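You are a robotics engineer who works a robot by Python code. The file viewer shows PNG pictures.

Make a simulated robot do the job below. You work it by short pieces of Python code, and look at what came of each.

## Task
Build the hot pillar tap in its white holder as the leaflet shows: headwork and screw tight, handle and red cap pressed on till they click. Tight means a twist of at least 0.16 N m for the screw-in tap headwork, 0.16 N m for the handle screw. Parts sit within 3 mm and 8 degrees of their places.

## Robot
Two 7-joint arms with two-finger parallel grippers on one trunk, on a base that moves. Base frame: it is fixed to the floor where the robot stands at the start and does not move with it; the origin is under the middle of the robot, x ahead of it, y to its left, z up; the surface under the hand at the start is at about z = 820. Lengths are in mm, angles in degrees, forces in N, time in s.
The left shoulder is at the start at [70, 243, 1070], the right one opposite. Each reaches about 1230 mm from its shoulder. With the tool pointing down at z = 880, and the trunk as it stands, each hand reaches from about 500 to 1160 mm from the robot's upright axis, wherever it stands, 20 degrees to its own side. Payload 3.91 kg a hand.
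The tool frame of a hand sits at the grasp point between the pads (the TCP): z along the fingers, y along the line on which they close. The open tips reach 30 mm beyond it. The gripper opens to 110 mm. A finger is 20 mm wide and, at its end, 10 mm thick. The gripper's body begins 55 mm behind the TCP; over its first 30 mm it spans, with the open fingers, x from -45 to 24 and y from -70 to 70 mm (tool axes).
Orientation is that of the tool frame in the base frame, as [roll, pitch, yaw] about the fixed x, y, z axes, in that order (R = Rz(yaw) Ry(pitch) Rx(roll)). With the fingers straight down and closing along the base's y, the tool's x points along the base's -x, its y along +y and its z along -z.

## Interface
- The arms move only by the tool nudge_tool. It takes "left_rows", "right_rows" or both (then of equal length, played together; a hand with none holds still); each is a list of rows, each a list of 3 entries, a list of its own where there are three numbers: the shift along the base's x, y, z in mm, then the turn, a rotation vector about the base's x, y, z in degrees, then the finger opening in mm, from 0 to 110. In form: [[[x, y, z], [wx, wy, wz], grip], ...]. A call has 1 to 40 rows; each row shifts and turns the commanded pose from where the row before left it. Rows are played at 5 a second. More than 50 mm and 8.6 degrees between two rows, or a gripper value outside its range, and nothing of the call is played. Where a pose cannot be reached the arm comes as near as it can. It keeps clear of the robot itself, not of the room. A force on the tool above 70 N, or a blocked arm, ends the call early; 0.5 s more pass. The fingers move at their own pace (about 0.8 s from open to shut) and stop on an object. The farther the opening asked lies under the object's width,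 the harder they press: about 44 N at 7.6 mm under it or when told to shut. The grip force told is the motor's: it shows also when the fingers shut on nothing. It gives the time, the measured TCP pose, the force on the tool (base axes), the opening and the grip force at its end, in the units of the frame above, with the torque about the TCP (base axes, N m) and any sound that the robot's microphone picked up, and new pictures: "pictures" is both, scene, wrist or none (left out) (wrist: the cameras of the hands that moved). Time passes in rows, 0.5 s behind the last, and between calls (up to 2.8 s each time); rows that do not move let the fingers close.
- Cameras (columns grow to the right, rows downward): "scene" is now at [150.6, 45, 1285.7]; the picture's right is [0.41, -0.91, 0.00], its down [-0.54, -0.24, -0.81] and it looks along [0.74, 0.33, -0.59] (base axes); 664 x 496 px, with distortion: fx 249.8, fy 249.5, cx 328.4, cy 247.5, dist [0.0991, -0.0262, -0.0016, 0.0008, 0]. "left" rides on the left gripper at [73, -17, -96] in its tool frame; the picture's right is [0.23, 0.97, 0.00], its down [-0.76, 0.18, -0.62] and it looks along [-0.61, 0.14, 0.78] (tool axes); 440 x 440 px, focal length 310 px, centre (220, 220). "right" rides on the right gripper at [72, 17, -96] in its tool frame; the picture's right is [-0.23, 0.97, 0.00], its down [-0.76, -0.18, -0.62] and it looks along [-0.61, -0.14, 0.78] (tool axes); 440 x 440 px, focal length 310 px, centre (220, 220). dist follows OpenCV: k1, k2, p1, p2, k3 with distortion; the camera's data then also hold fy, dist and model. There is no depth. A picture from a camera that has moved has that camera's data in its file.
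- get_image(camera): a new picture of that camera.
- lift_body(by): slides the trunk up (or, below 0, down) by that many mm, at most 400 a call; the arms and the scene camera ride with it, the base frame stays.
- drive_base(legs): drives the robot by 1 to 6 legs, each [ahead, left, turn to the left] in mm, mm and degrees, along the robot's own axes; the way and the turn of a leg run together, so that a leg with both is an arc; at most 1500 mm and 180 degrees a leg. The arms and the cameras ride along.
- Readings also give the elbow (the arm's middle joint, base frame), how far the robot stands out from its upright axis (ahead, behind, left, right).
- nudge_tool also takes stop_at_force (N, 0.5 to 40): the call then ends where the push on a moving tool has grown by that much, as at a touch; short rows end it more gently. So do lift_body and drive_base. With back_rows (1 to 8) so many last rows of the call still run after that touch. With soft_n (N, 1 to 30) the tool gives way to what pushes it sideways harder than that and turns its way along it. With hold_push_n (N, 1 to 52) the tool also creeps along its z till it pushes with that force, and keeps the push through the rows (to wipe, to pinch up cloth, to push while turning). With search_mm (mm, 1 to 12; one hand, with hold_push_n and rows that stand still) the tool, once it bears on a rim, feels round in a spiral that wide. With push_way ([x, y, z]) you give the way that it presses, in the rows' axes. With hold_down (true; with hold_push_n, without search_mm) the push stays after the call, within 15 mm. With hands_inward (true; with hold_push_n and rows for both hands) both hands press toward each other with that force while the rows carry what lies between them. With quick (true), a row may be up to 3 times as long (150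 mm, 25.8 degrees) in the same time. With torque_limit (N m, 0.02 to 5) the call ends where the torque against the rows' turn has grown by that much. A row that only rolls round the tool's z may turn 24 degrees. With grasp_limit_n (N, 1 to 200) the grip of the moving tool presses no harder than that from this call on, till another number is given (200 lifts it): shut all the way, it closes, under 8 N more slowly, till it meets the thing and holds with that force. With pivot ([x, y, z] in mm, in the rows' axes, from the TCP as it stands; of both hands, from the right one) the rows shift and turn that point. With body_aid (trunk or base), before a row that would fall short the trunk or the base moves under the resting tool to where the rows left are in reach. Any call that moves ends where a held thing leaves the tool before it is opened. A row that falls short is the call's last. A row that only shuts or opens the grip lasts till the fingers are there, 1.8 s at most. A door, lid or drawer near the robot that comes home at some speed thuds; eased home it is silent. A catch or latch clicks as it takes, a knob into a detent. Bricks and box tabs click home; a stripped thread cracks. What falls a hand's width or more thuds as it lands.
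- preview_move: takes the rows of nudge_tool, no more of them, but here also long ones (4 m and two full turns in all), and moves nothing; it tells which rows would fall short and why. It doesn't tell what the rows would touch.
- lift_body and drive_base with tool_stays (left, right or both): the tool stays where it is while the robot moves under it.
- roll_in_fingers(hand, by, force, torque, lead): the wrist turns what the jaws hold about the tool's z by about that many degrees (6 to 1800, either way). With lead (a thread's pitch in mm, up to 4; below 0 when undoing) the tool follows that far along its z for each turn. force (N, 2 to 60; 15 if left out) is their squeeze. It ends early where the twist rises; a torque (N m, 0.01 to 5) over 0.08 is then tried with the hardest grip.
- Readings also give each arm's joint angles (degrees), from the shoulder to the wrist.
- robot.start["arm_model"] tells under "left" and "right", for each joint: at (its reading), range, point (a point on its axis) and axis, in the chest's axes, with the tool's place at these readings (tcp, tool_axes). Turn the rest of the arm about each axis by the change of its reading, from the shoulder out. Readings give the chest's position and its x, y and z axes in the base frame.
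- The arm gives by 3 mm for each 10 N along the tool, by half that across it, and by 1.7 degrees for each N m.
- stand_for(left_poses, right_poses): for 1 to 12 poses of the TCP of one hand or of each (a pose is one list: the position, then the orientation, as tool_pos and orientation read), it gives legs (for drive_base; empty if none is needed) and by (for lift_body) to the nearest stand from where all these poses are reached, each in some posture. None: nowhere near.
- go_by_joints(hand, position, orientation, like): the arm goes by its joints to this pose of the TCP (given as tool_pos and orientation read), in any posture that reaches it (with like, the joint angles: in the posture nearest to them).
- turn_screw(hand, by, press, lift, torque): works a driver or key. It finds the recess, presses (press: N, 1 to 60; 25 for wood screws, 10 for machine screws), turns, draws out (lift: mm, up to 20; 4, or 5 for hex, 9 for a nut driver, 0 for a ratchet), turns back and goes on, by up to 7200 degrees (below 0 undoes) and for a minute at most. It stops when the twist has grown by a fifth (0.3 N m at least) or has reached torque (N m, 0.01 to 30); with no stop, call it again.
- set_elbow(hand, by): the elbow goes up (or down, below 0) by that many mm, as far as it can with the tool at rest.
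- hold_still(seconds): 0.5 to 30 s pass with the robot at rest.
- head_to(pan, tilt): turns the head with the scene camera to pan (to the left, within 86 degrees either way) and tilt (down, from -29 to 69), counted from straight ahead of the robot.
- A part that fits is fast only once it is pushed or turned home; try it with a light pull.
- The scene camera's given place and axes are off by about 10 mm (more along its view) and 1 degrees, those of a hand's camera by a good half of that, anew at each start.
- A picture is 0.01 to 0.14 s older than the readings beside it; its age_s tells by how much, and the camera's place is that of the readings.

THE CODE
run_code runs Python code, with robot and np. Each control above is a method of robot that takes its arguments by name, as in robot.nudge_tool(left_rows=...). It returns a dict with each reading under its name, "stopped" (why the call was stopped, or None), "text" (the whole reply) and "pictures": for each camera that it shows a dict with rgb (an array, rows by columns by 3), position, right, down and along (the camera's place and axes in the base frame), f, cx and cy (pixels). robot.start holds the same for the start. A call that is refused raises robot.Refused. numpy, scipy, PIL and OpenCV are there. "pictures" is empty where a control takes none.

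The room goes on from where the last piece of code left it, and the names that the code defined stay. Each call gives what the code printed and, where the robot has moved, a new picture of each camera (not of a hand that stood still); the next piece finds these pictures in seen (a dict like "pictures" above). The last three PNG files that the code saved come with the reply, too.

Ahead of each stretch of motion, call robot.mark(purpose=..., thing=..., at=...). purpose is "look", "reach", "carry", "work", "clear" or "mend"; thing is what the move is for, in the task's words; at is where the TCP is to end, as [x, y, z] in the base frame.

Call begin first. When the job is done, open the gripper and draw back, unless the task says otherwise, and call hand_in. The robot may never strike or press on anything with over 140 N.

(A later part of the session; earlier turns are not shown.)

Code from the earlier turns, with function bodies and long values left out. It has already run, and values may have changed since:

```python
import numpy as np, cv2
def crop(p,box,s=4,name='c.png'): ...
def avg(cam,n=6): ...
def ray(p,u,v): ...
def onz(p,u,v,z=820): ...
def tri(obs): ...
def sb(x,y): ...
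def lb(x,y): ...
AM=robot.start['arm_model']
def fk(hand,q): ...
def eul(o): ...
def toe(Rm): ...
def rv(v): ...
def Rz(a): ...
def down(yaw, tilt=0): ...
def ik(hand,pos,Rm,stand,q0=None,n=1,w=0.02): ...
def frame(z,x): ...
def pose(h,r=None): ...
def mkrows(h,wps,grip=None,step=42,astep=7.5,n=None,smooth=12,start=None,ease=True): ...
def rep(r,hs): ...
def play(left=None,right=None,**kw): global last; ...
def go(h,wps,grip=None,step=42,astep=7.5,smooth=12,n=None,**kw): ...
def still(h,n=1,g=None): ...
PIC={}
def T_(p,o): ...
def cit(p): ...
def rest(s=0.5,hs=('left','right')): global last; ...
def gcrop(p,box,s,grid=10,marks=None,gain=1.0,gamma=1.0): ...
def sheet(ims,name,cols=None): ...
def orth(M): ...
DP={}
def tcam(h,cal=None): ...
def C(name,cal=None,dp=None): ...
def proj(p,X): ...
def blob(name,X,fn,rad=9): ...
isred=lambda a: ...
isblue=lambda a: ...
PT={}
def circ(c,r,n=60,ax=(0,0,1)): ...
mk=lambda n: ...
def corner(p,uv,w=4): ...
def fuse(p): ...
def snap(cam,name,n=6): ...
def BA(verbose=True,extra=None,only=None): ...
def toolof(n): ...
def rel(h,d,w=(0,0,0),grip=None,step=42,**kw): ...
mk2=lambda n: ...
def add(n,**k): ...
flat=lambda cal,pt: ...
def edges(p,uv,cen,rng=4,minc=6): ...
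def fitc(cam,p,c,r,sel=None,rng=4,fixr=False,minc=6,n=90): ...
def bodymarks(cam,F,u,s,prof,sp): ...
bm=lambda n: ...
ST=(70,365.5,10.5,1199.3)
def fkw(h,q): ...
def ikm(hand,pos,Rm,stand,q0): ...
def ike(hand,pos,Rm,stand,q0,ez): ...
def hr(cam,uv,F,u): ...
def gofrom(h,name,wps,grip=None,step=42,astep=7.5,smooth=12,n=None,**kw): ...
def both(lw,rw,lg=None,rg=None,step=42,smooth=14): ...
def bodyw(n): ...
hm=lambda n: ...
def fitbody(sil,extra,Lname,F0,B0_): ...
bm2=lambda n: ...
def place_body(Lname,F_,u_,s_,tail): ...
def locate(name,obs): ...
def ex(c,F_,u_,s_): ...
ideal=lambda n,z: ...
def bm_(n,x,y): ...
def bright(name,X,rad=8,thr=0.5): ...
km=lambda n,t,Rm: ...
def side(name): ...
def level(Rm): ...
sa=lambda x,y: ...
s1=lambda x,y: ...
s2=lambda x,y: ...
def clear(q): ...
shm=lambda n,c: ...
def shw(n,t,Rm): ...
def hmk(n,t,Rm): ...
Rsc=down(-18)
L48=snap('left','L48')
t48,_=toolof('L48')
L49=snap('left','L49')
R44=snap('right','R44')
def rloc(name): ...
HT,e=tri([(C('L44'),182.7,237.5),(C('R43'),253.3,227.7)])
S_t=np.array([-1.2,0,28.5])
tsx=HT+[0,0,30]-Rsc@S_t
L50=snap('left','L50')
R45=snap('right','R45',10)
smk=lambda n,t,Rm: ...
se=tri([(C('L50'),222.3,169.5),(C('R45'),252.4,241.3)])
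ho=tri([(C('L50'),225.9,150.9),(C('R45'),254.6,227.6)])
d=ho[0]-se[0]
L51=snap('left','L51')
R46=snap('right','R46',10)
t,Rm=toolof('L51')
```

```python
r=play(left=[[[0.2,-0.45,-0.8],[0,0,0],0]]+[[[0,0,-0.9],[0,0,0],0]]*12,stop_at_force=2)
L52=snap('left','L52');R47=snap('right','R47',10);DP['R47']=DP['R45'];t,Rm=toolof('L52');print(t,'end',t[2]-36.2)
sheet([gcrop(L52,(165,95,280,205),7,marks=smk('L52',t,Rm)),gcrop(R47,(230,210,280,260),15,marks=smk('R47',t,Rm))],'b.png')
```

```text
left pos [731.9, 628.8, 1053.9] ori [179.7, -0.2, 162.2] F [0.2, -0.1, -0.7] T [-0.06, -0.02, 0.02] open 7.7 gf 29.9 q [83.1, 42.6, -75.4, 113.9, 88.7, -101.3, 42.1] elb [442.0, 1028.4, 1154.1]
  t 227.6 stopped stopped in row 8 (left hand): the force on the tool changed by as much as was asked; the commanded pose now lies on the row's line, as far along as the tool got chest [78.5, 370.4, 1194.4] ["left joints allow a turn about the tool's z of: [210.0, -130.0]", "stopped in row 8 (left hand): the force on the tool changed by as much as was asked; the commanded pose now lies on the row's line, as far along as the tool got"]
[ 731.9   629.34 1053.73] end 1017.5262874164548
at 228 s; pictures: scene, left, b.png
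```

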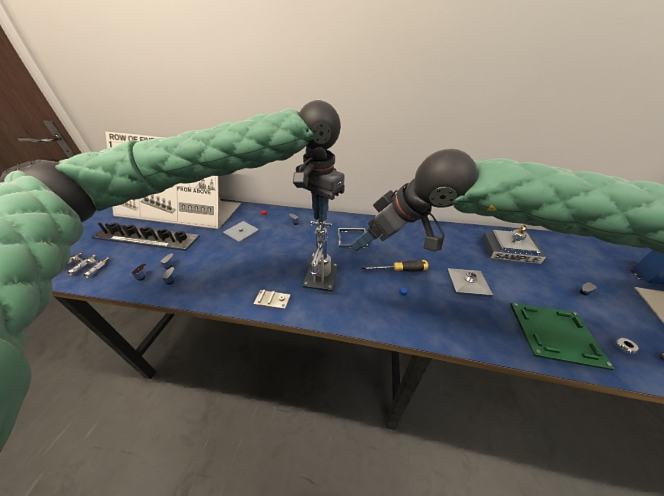

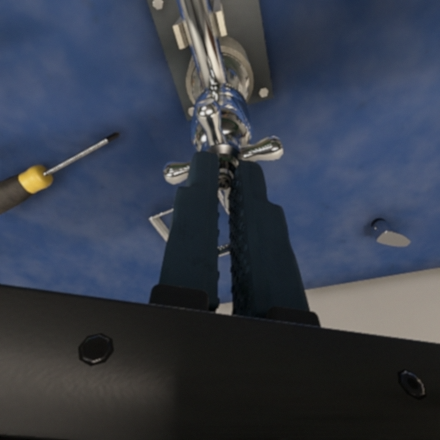

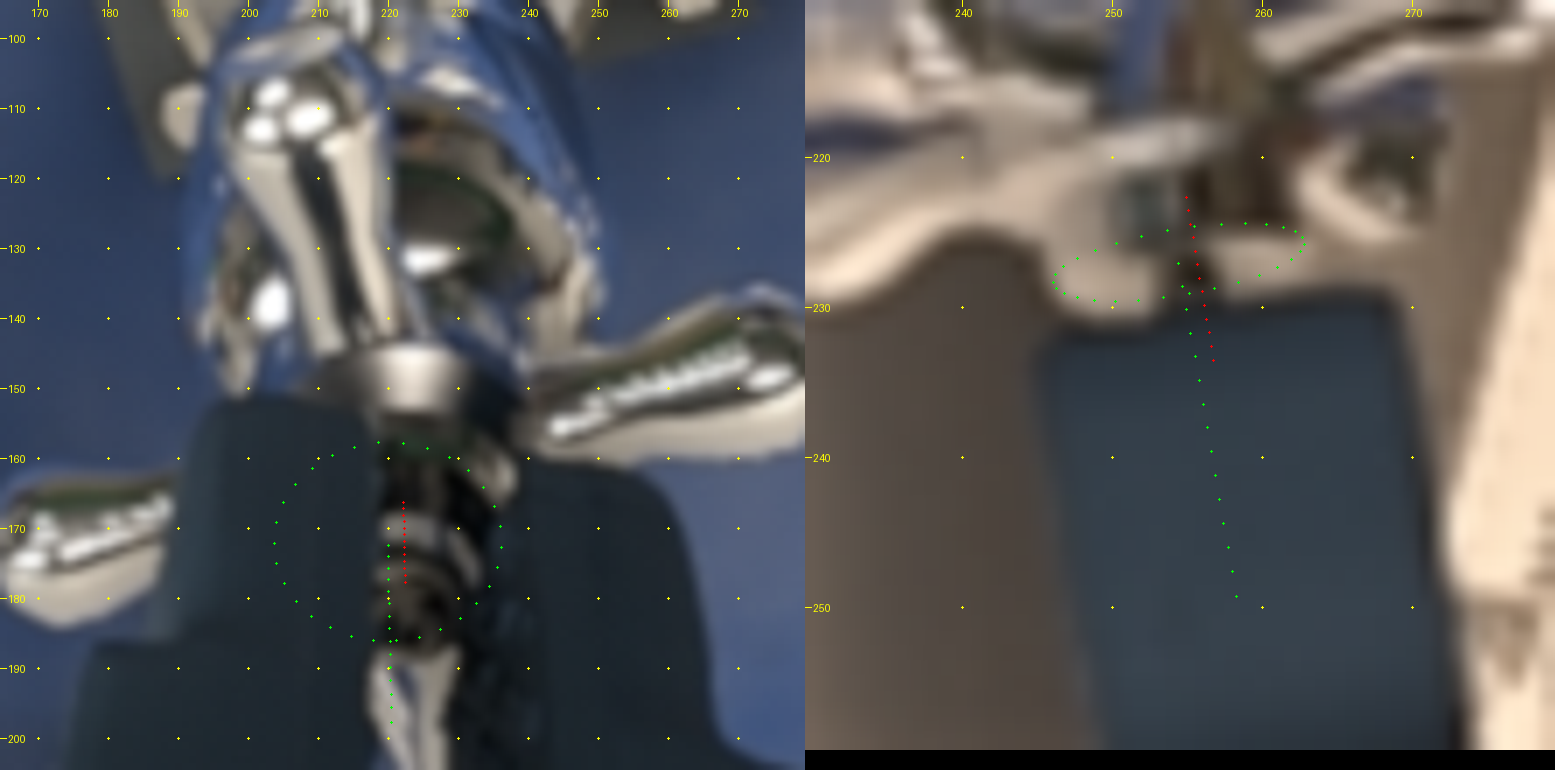

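```python
robot.mark(purpose="work", thing="handle screw, started by hand", at=[735.3,627.5,1053])
pv=Rm@np.array([-1.8,0,30])
r=play(left=still('left',2)+[[[0,0,0],[0,0,-8],0]]*11,hold_push_n=3,pivot=[float(x) for x in pv],torque_limit=0.12)
L53=snap('left','L53');R48=snap('right','R48',10);DP['R48']=DP['R45'];t,Rm=toolof('L53');print(t,'end',t[2]-36.2)
sheet([gcrop(L53,(165,115,280,225),7,marks=smk('L53',t,Rm),gamma=.8),gcrop(R48,(230,210,280,260),15,marks=smk('R48',t,Rm))],'b.png')
```

```text
left pos [734.2, 629.6, 1053.7] ori [179.8, -0.3, 74.2] F [0.8, -0.9, 2.7] T [0.02, -0.06, 0.02] open 7.7 gf 30.1 q [82.3, 42.5, -74.4, 113.7, 88.1, -101.6, -46.3] elb [443.8, 1029.3, 1148.8]
  t 230.6 stopped None chest [78.3, 370.3, 1194.4] ["left joints allow a turn about the tool's z of: [120.0, -220.0]"]
[ 733.55  630.05 1052.92] end 1016.7240085875144
at 231 s; pictures: scene, left, b.png
```

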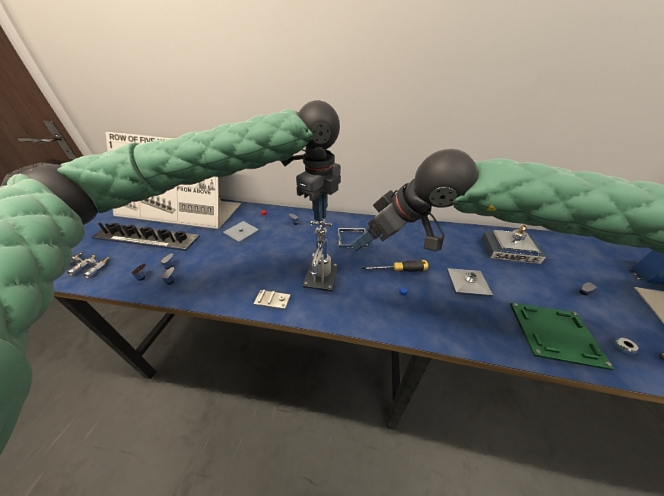

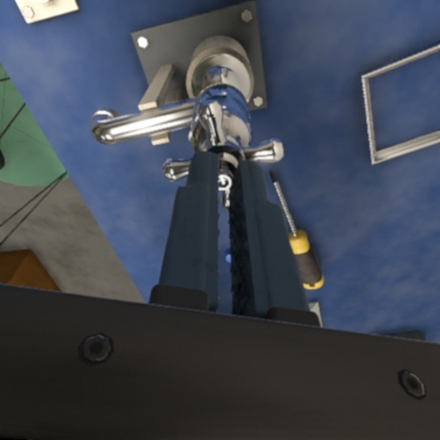

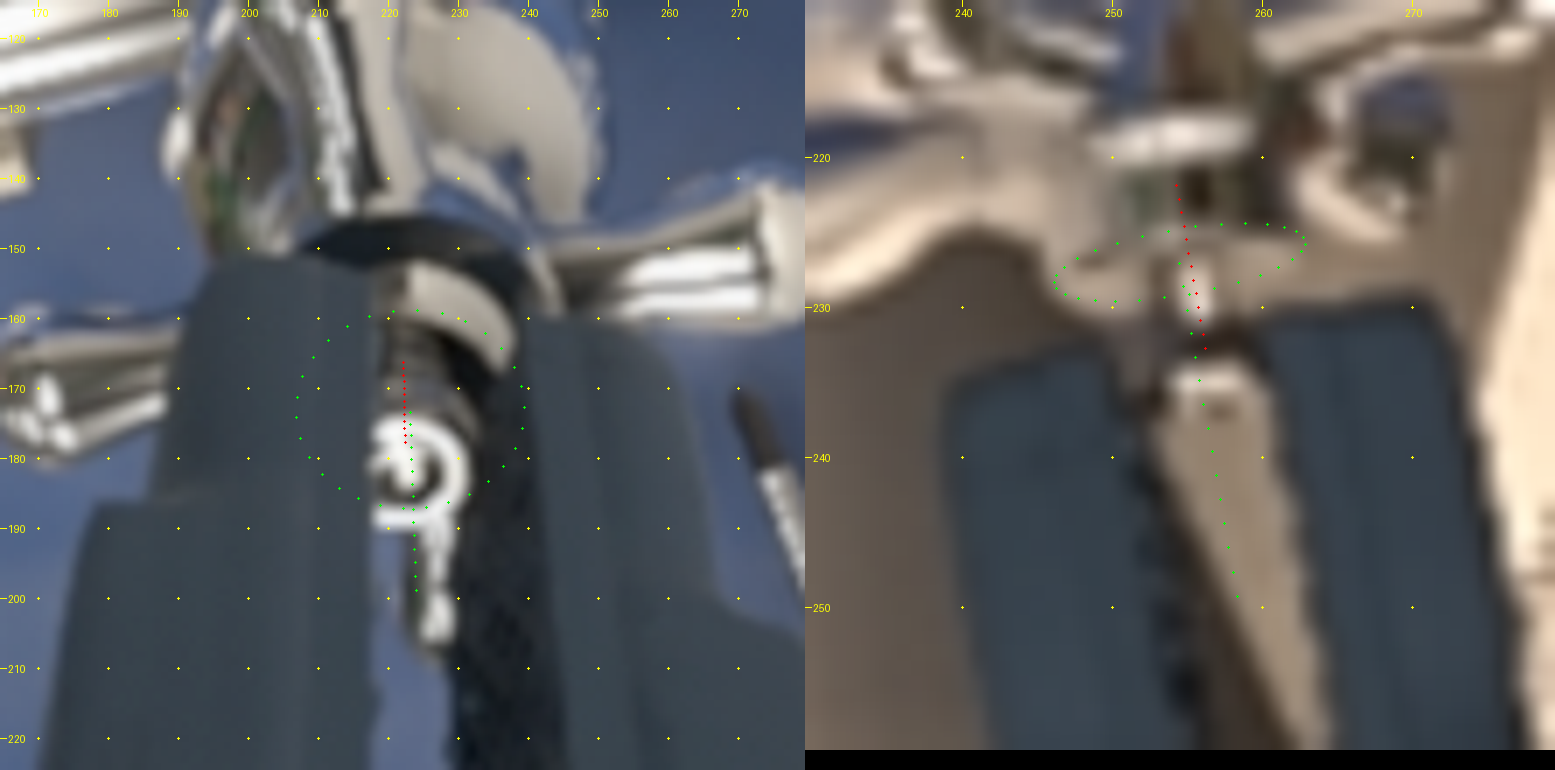

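```python
pv=Rm@np.array([-1.8,0,30])
r=play(left=[[[0,0,0],[0,0,-8],0]]*12,hold_push_n=3,pivot=[float(x) for x in pv],torque_limit=0.12)
R49=snap('right','R49',10)
r=play(left=[[[0,0,1.2],[0,0,0],0],[[0,0,1.2],[0,0,0],0]]+still('left',4))
R50=snap('right','R50',10)
sheet([gcrop(R49,(230,210,280,260),15),gcrop(R50,(230,210,280,260),15)],'b.png')
```

```text
left pos [734.8, 627.0, 1052.0] ori [179.8, 0.2, -21.9] F [0.0, 0.4, 2.2] T [0.0, -0.01, -0.01] open 7.7 gf 30.2 q [81.7, 42.1, -73.6, 113.3, 88.3, -102.2, -142.5] elb [445.5, 1028.4, 1145.1]
  t 233.5 stopped None chest [78.4, 370.3, 1194.4] ["left joints allow a turn about the tool's z of: [20.0, -310.0]"]
left pos [735.0, 627.0, 1052.1] ori [179.8, 0.2, -21.9] F [0.0, -0.9, -4.2] T [-0.02, -0.02, 0.04] open 7.7 gf 30.3 q [81.7, 42.1, -73.5, 113.3, 88.3, -102.2, -142.3] elb [445.5, 1028.4, 1145.1]
  t 234.9 stopped None chest [79.8, 370.1, 1194.4] ['left_mean force: [-0.27, -0.22, -4.17]', 'right_mean force: [-0.07, 0.08, -0.09]', "left joints allow a turn about the tool's z of: [20.0, -310.0]"]
at 235 s; pictures: scene, left, b.png
```

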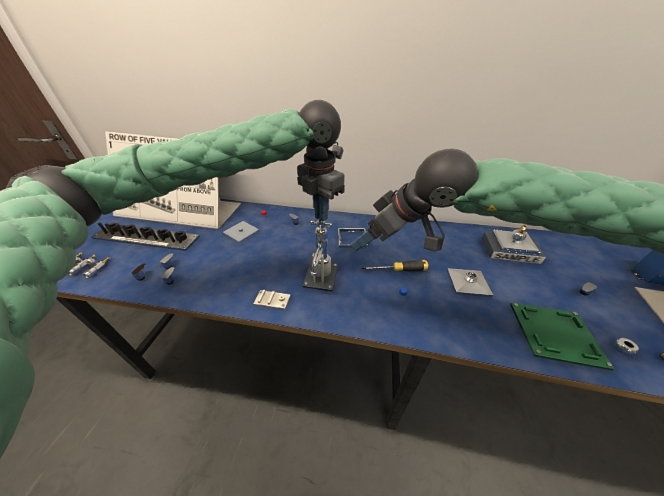

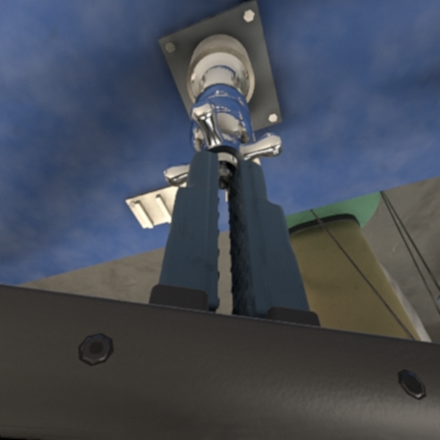

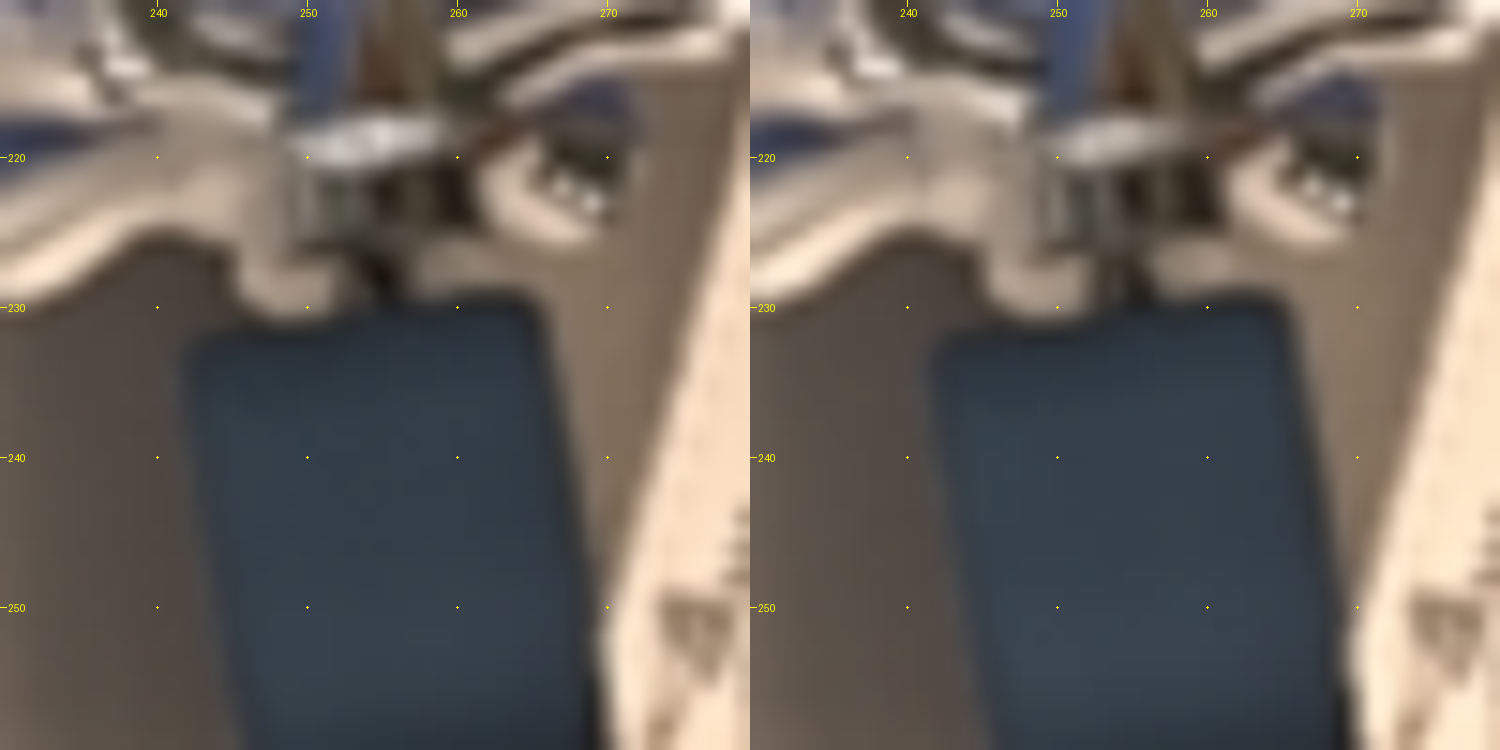

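```python
snap('scene','S13'); snap('left','L54'); snap('right','R51')
from PIL import Image
Image.fromarray(np.uint8(PIC['S13']['rgb'])).resize((1328,992),Image.LANCZOS).save('a.png')
Image.fromarray(np.uint8(np.hstack([PIC['L54']['rgb'],PIC['R51']['rgb']]))).resize((1760,880),Image.LANCZOS).save('b.png')
```

```text
at 235 s; pictures: a.png, b.png
```

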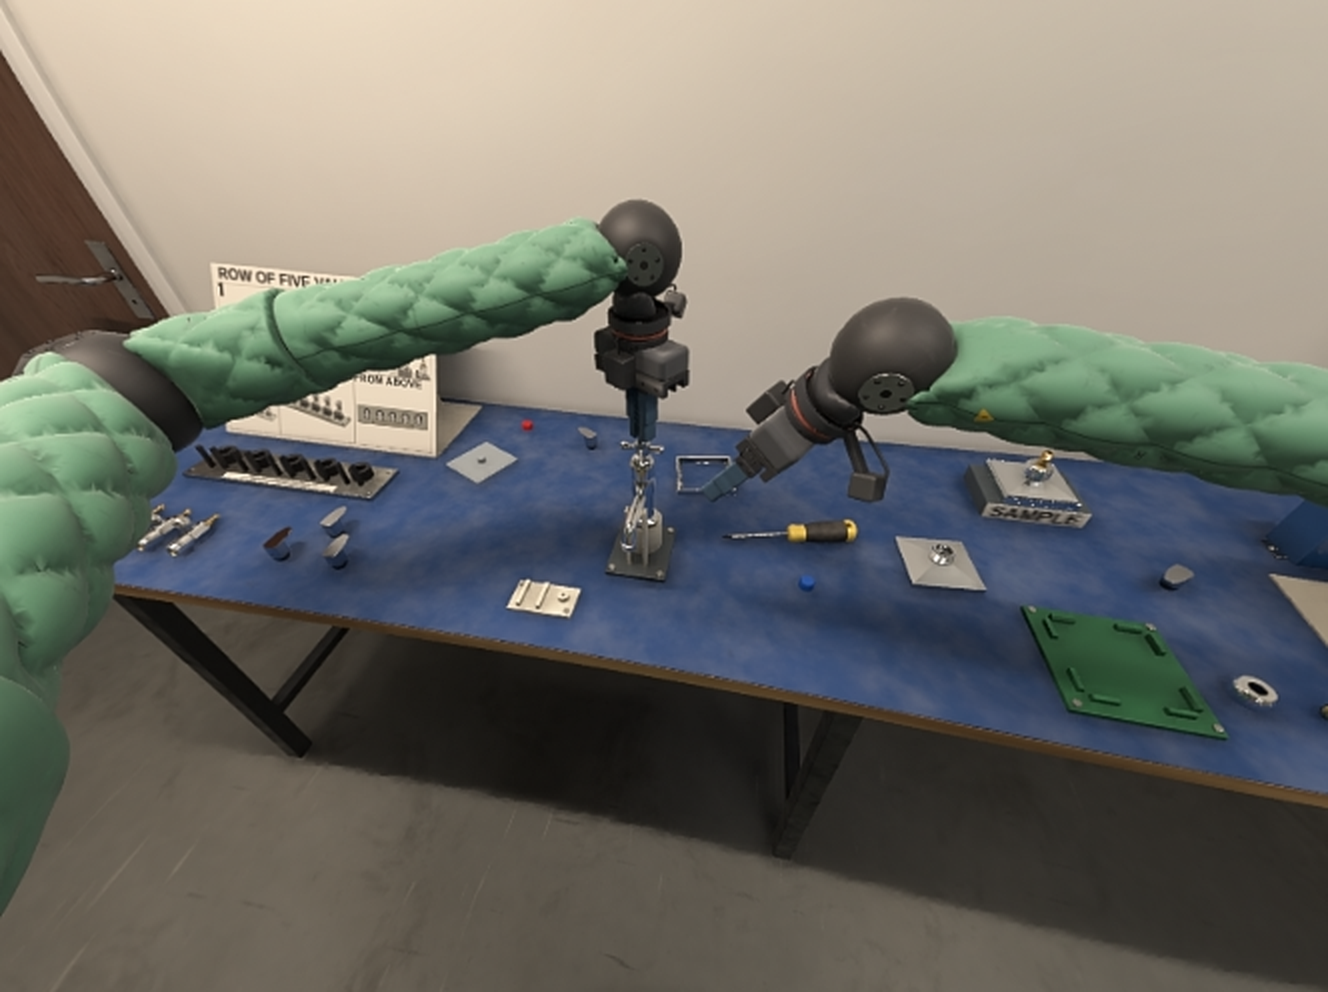

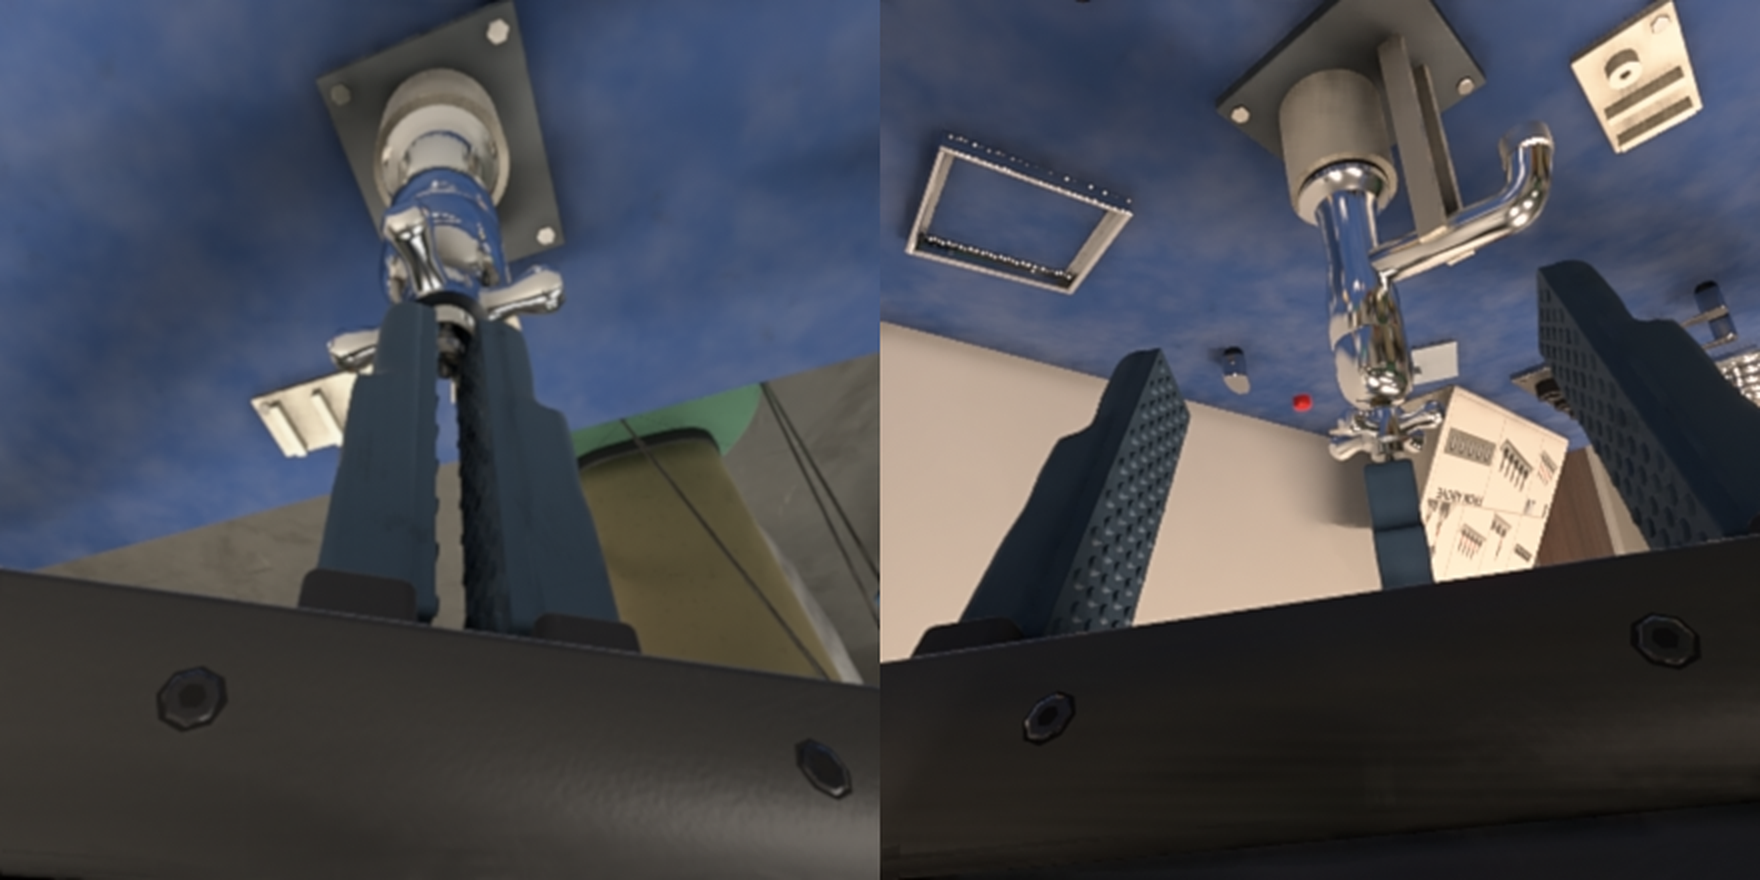

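```python
ims=[gcrop(PIC['S13'],(350,245,445,285),10,10)]
ims.append(gcrop(PIC['R51'],(220,190,300,250),10,10))
sheet(ims,'a.png',1)
tip=tri([(C('R2'),227,31),(C('L0'),167,231),(C('R35'),409,193.5),(C('R8'),206,290),(C('R24'),164.5,193),(C('R3'),132,164.7)]);print(tip)
cf=tri([(C('R2'),169.5,62),(C('L0'),115,239.5),(C('R8'),94,290),(C('R24'),121.5,255.5)]);print(cf)
en=tri([(C('R2'),113.5,90),(C('L0'),61,247.5),(C('S13'),428.5,265)]);print(en)
ims=[Image.fromarray(np.uint8(PIC[n]['rgb'])) for n in ['S0','S1','S2','S3','S4','R8','R24','R2']]
sheet(ims,'b.png',3)
```

```text
(array([789.21, 517.38, 825.96]), [0.73, 0.82, 0.38, 0.43, 0.66, 0.77])
(array([827.33, 423.14, 833.58]), [1.11, 0.38, 0.64, 0.65])
(array([864.61, 324.7 , 841.29]), [2.15, 1.37, 0.79])
at 235 s; pictures: a.png, b.png
```

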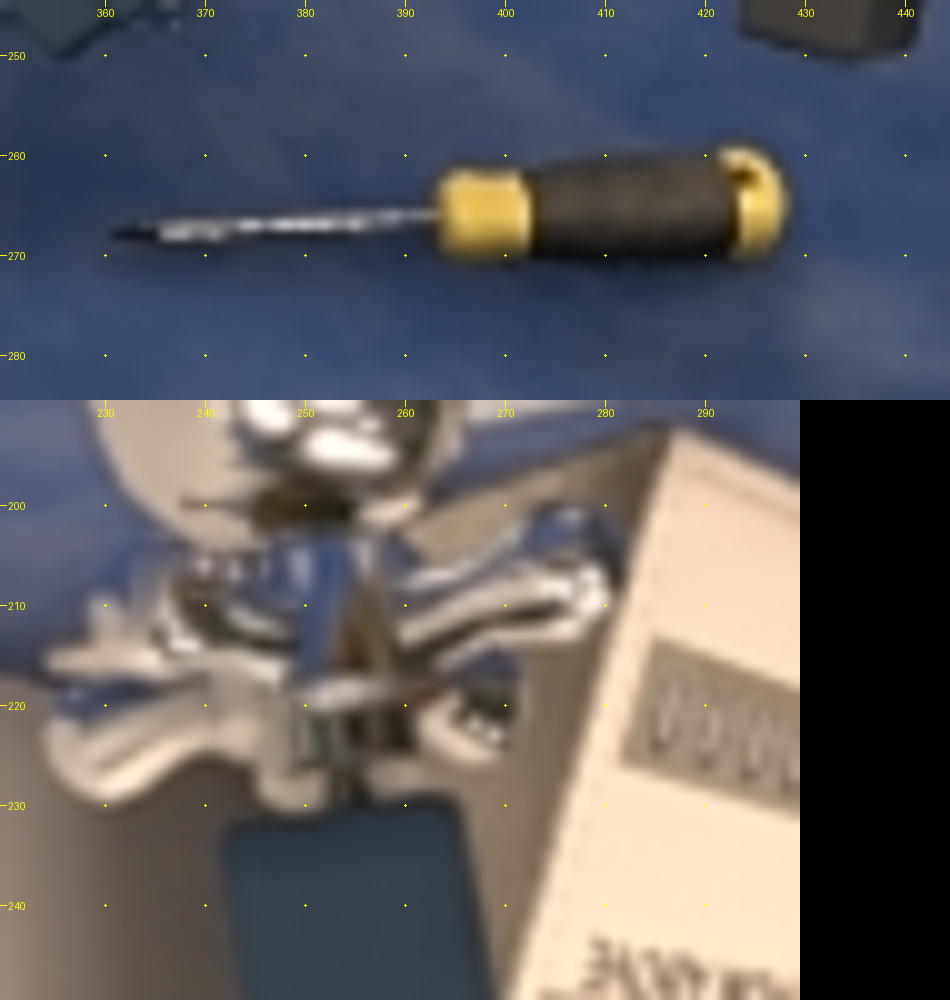

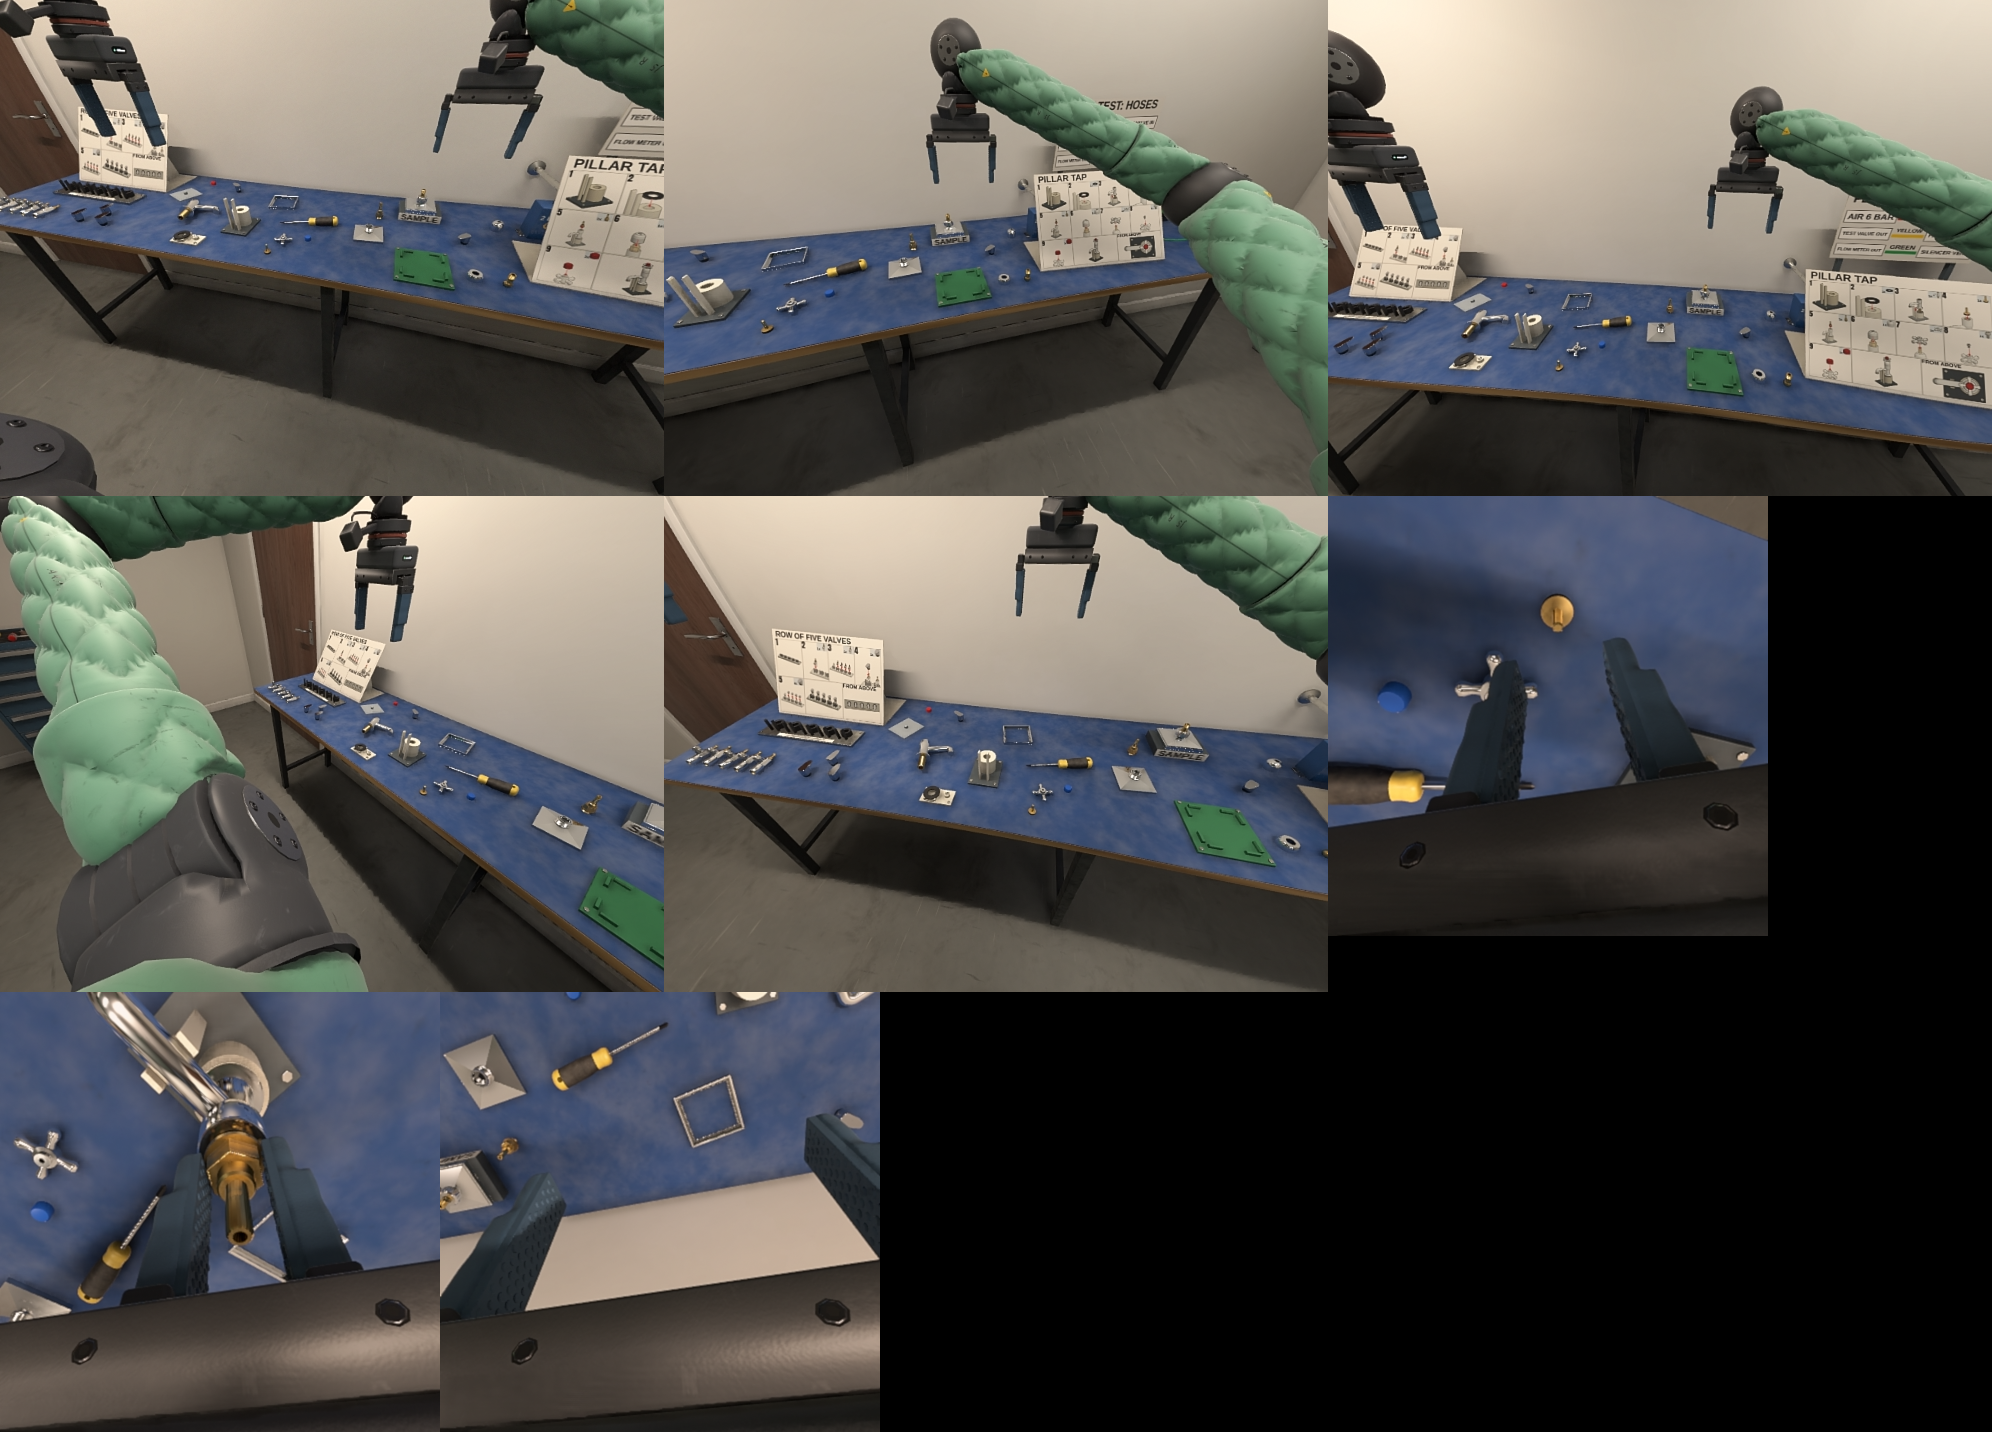

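```python
sheet([gcrop(PIC['S2'],(475,265,664,410),7,0)],'a.png')
sheet([gcrop(PIC['R8'],(0,260,220,320),6,10),gcrop(PIC['R24'],(60,170,180,320),6,10),gcrop(PIC['R2'],(100,20,240,110),8,10)],'b.png',1)
print(AM['left']['range'],AM['right']['range'],ST)
```

```text
[[-66.0, 170.0], [-23.0, 147.0], [-147.0, 147.0], [2.0, 144.0], [-164.0, 164.0], [-115.0, 115.0], [-172.0, 172.0]] [[-66.0, 170.0], [-23.0, 147.0], [-147.0, 147.0], [2.0, 144.0], [-164.0, 164.0], [-115.0, 115.0], [-172.0, 172.0]] (70, 365.5, 10.5, 1199.3)
at 235 s; pictures: a.png, b.png
```

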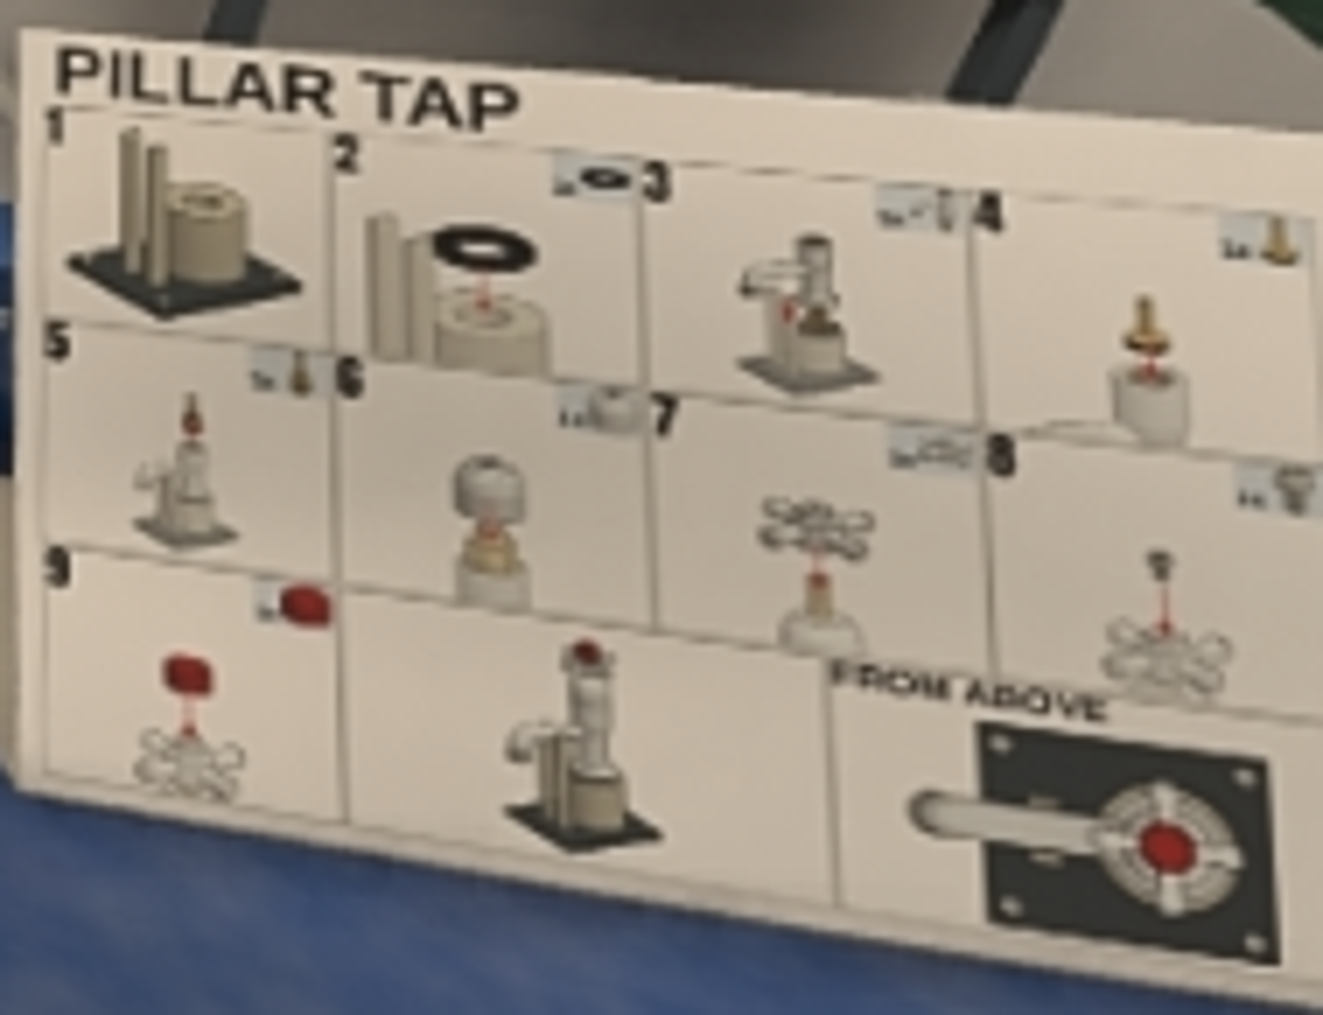

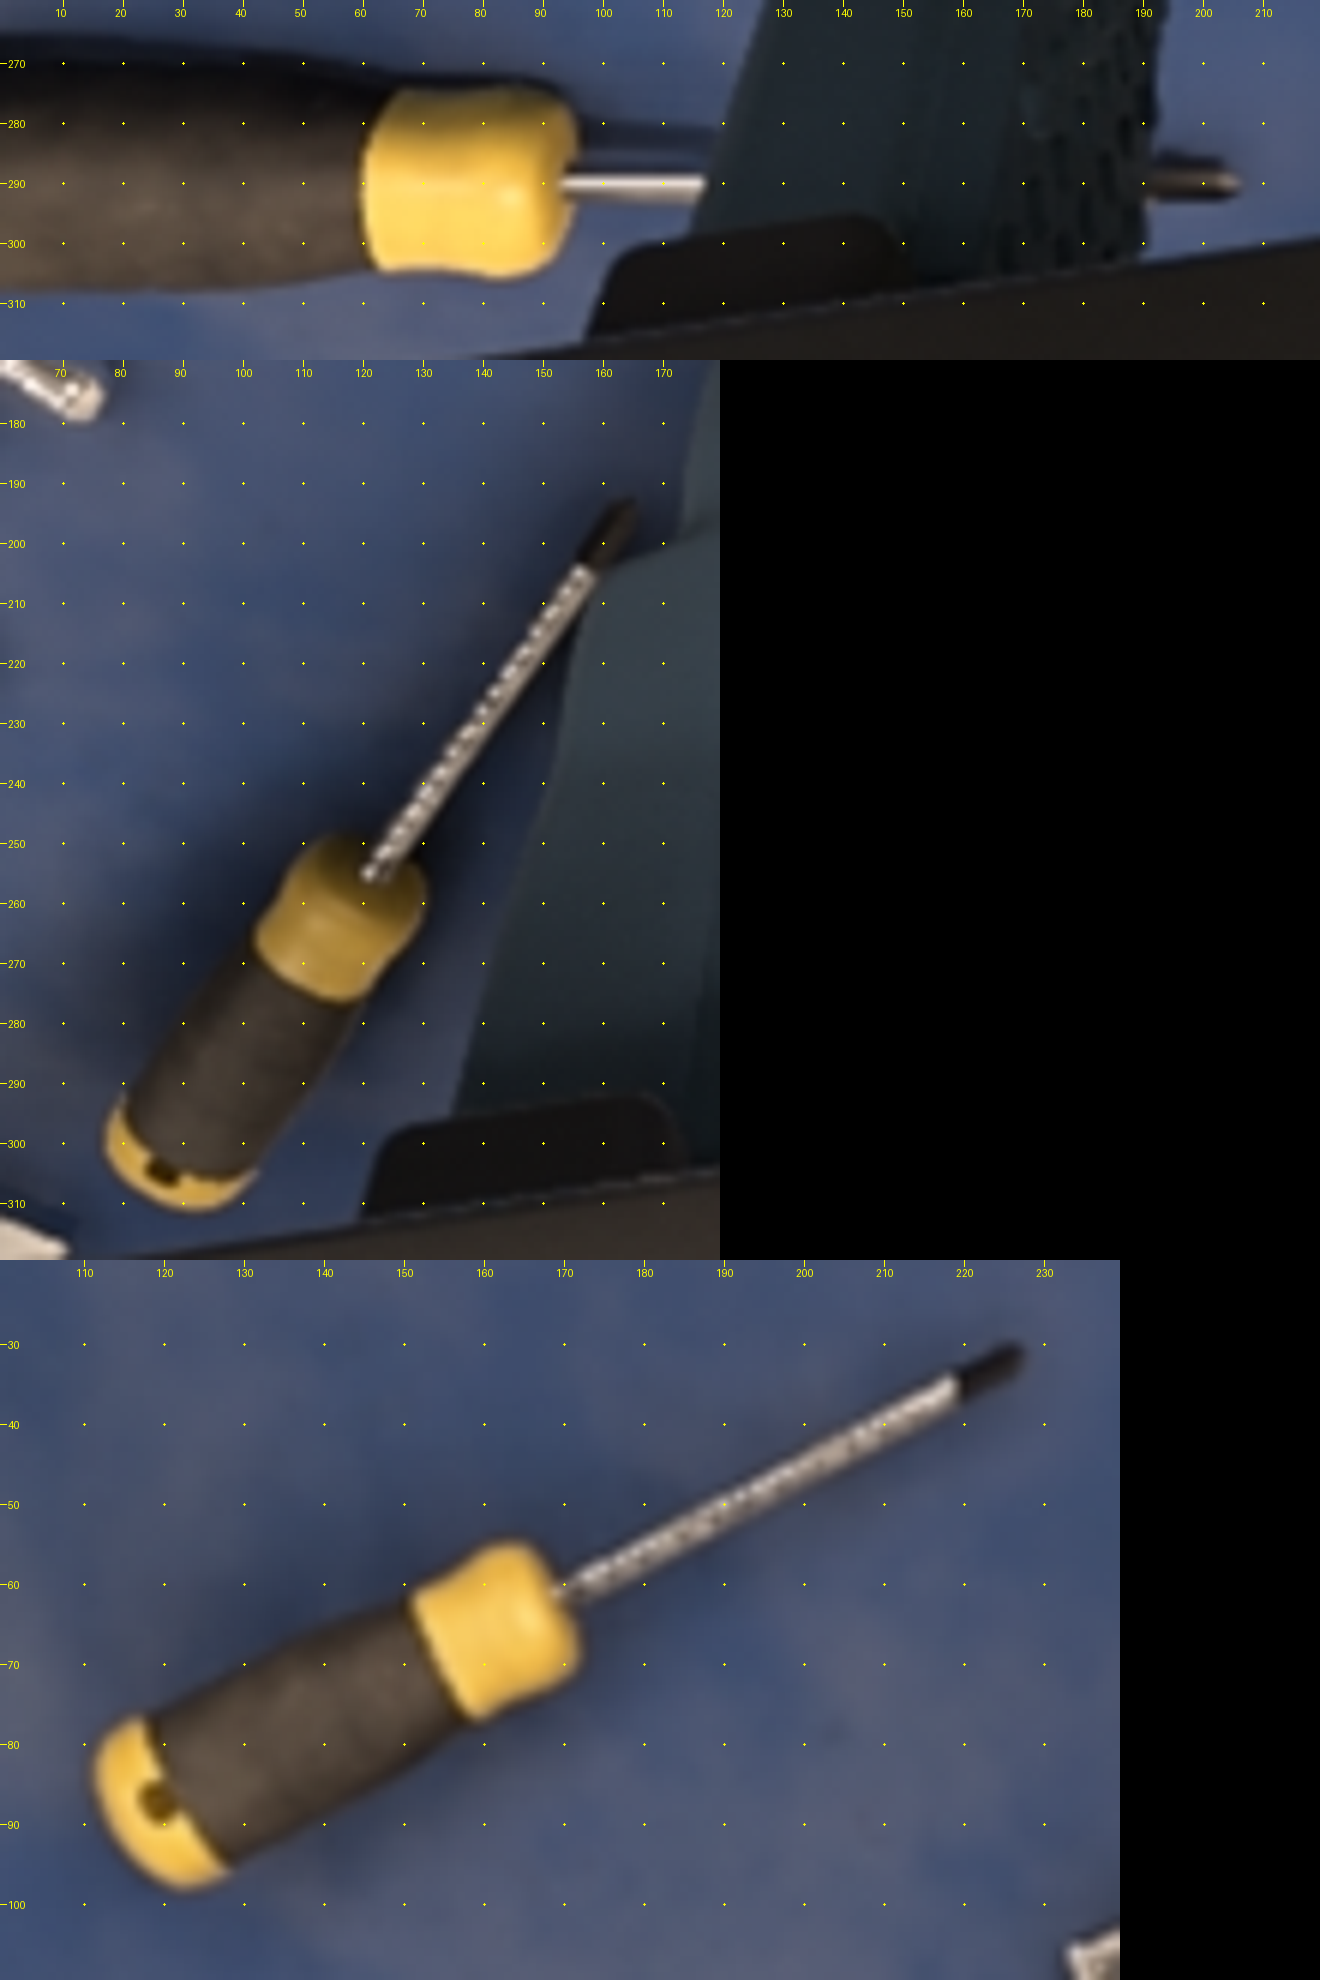

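```python
ims=[]
for n in ['L44','L45','L46','L47','L48','L49','L50','L51','L52','L54']:
    t,Rm=toolof(n);print(n,t.round(1),PIC[n].get('opening'))
    ims.append(gcrop(PIC[n],(180,110,270,210),4,10,gain=1.5,gamma=0.8))
sheet(ims,'a.png',5)
ims=[]
for n in ['R44','R45','R46','R47','R48','R51']:
    ims.append(gcrop(PIC[n],(230,205,285,265),10,10))
sheet(ims,'b.png',3)
```

```text
L44 [ 600.5  776.  1089.7] None
L45 [595.3 692.4 883.7] None
L46 [594.  691.2 871.4] None
L47 [591.7 693.4 864.3] None
L48 [591.8 692.3 866.1] None
L49 [591.8 694.  889.5] None
L50 [ 734.9  625.9 1067.9] None
L51 [ 731.6  628.6 1058.8] None
L52 [ 731.9  629.3 1053.7] None
L54 [ 735.3  627.9 1052.5] None
at 235 s; pictures: a.png, b.png
```

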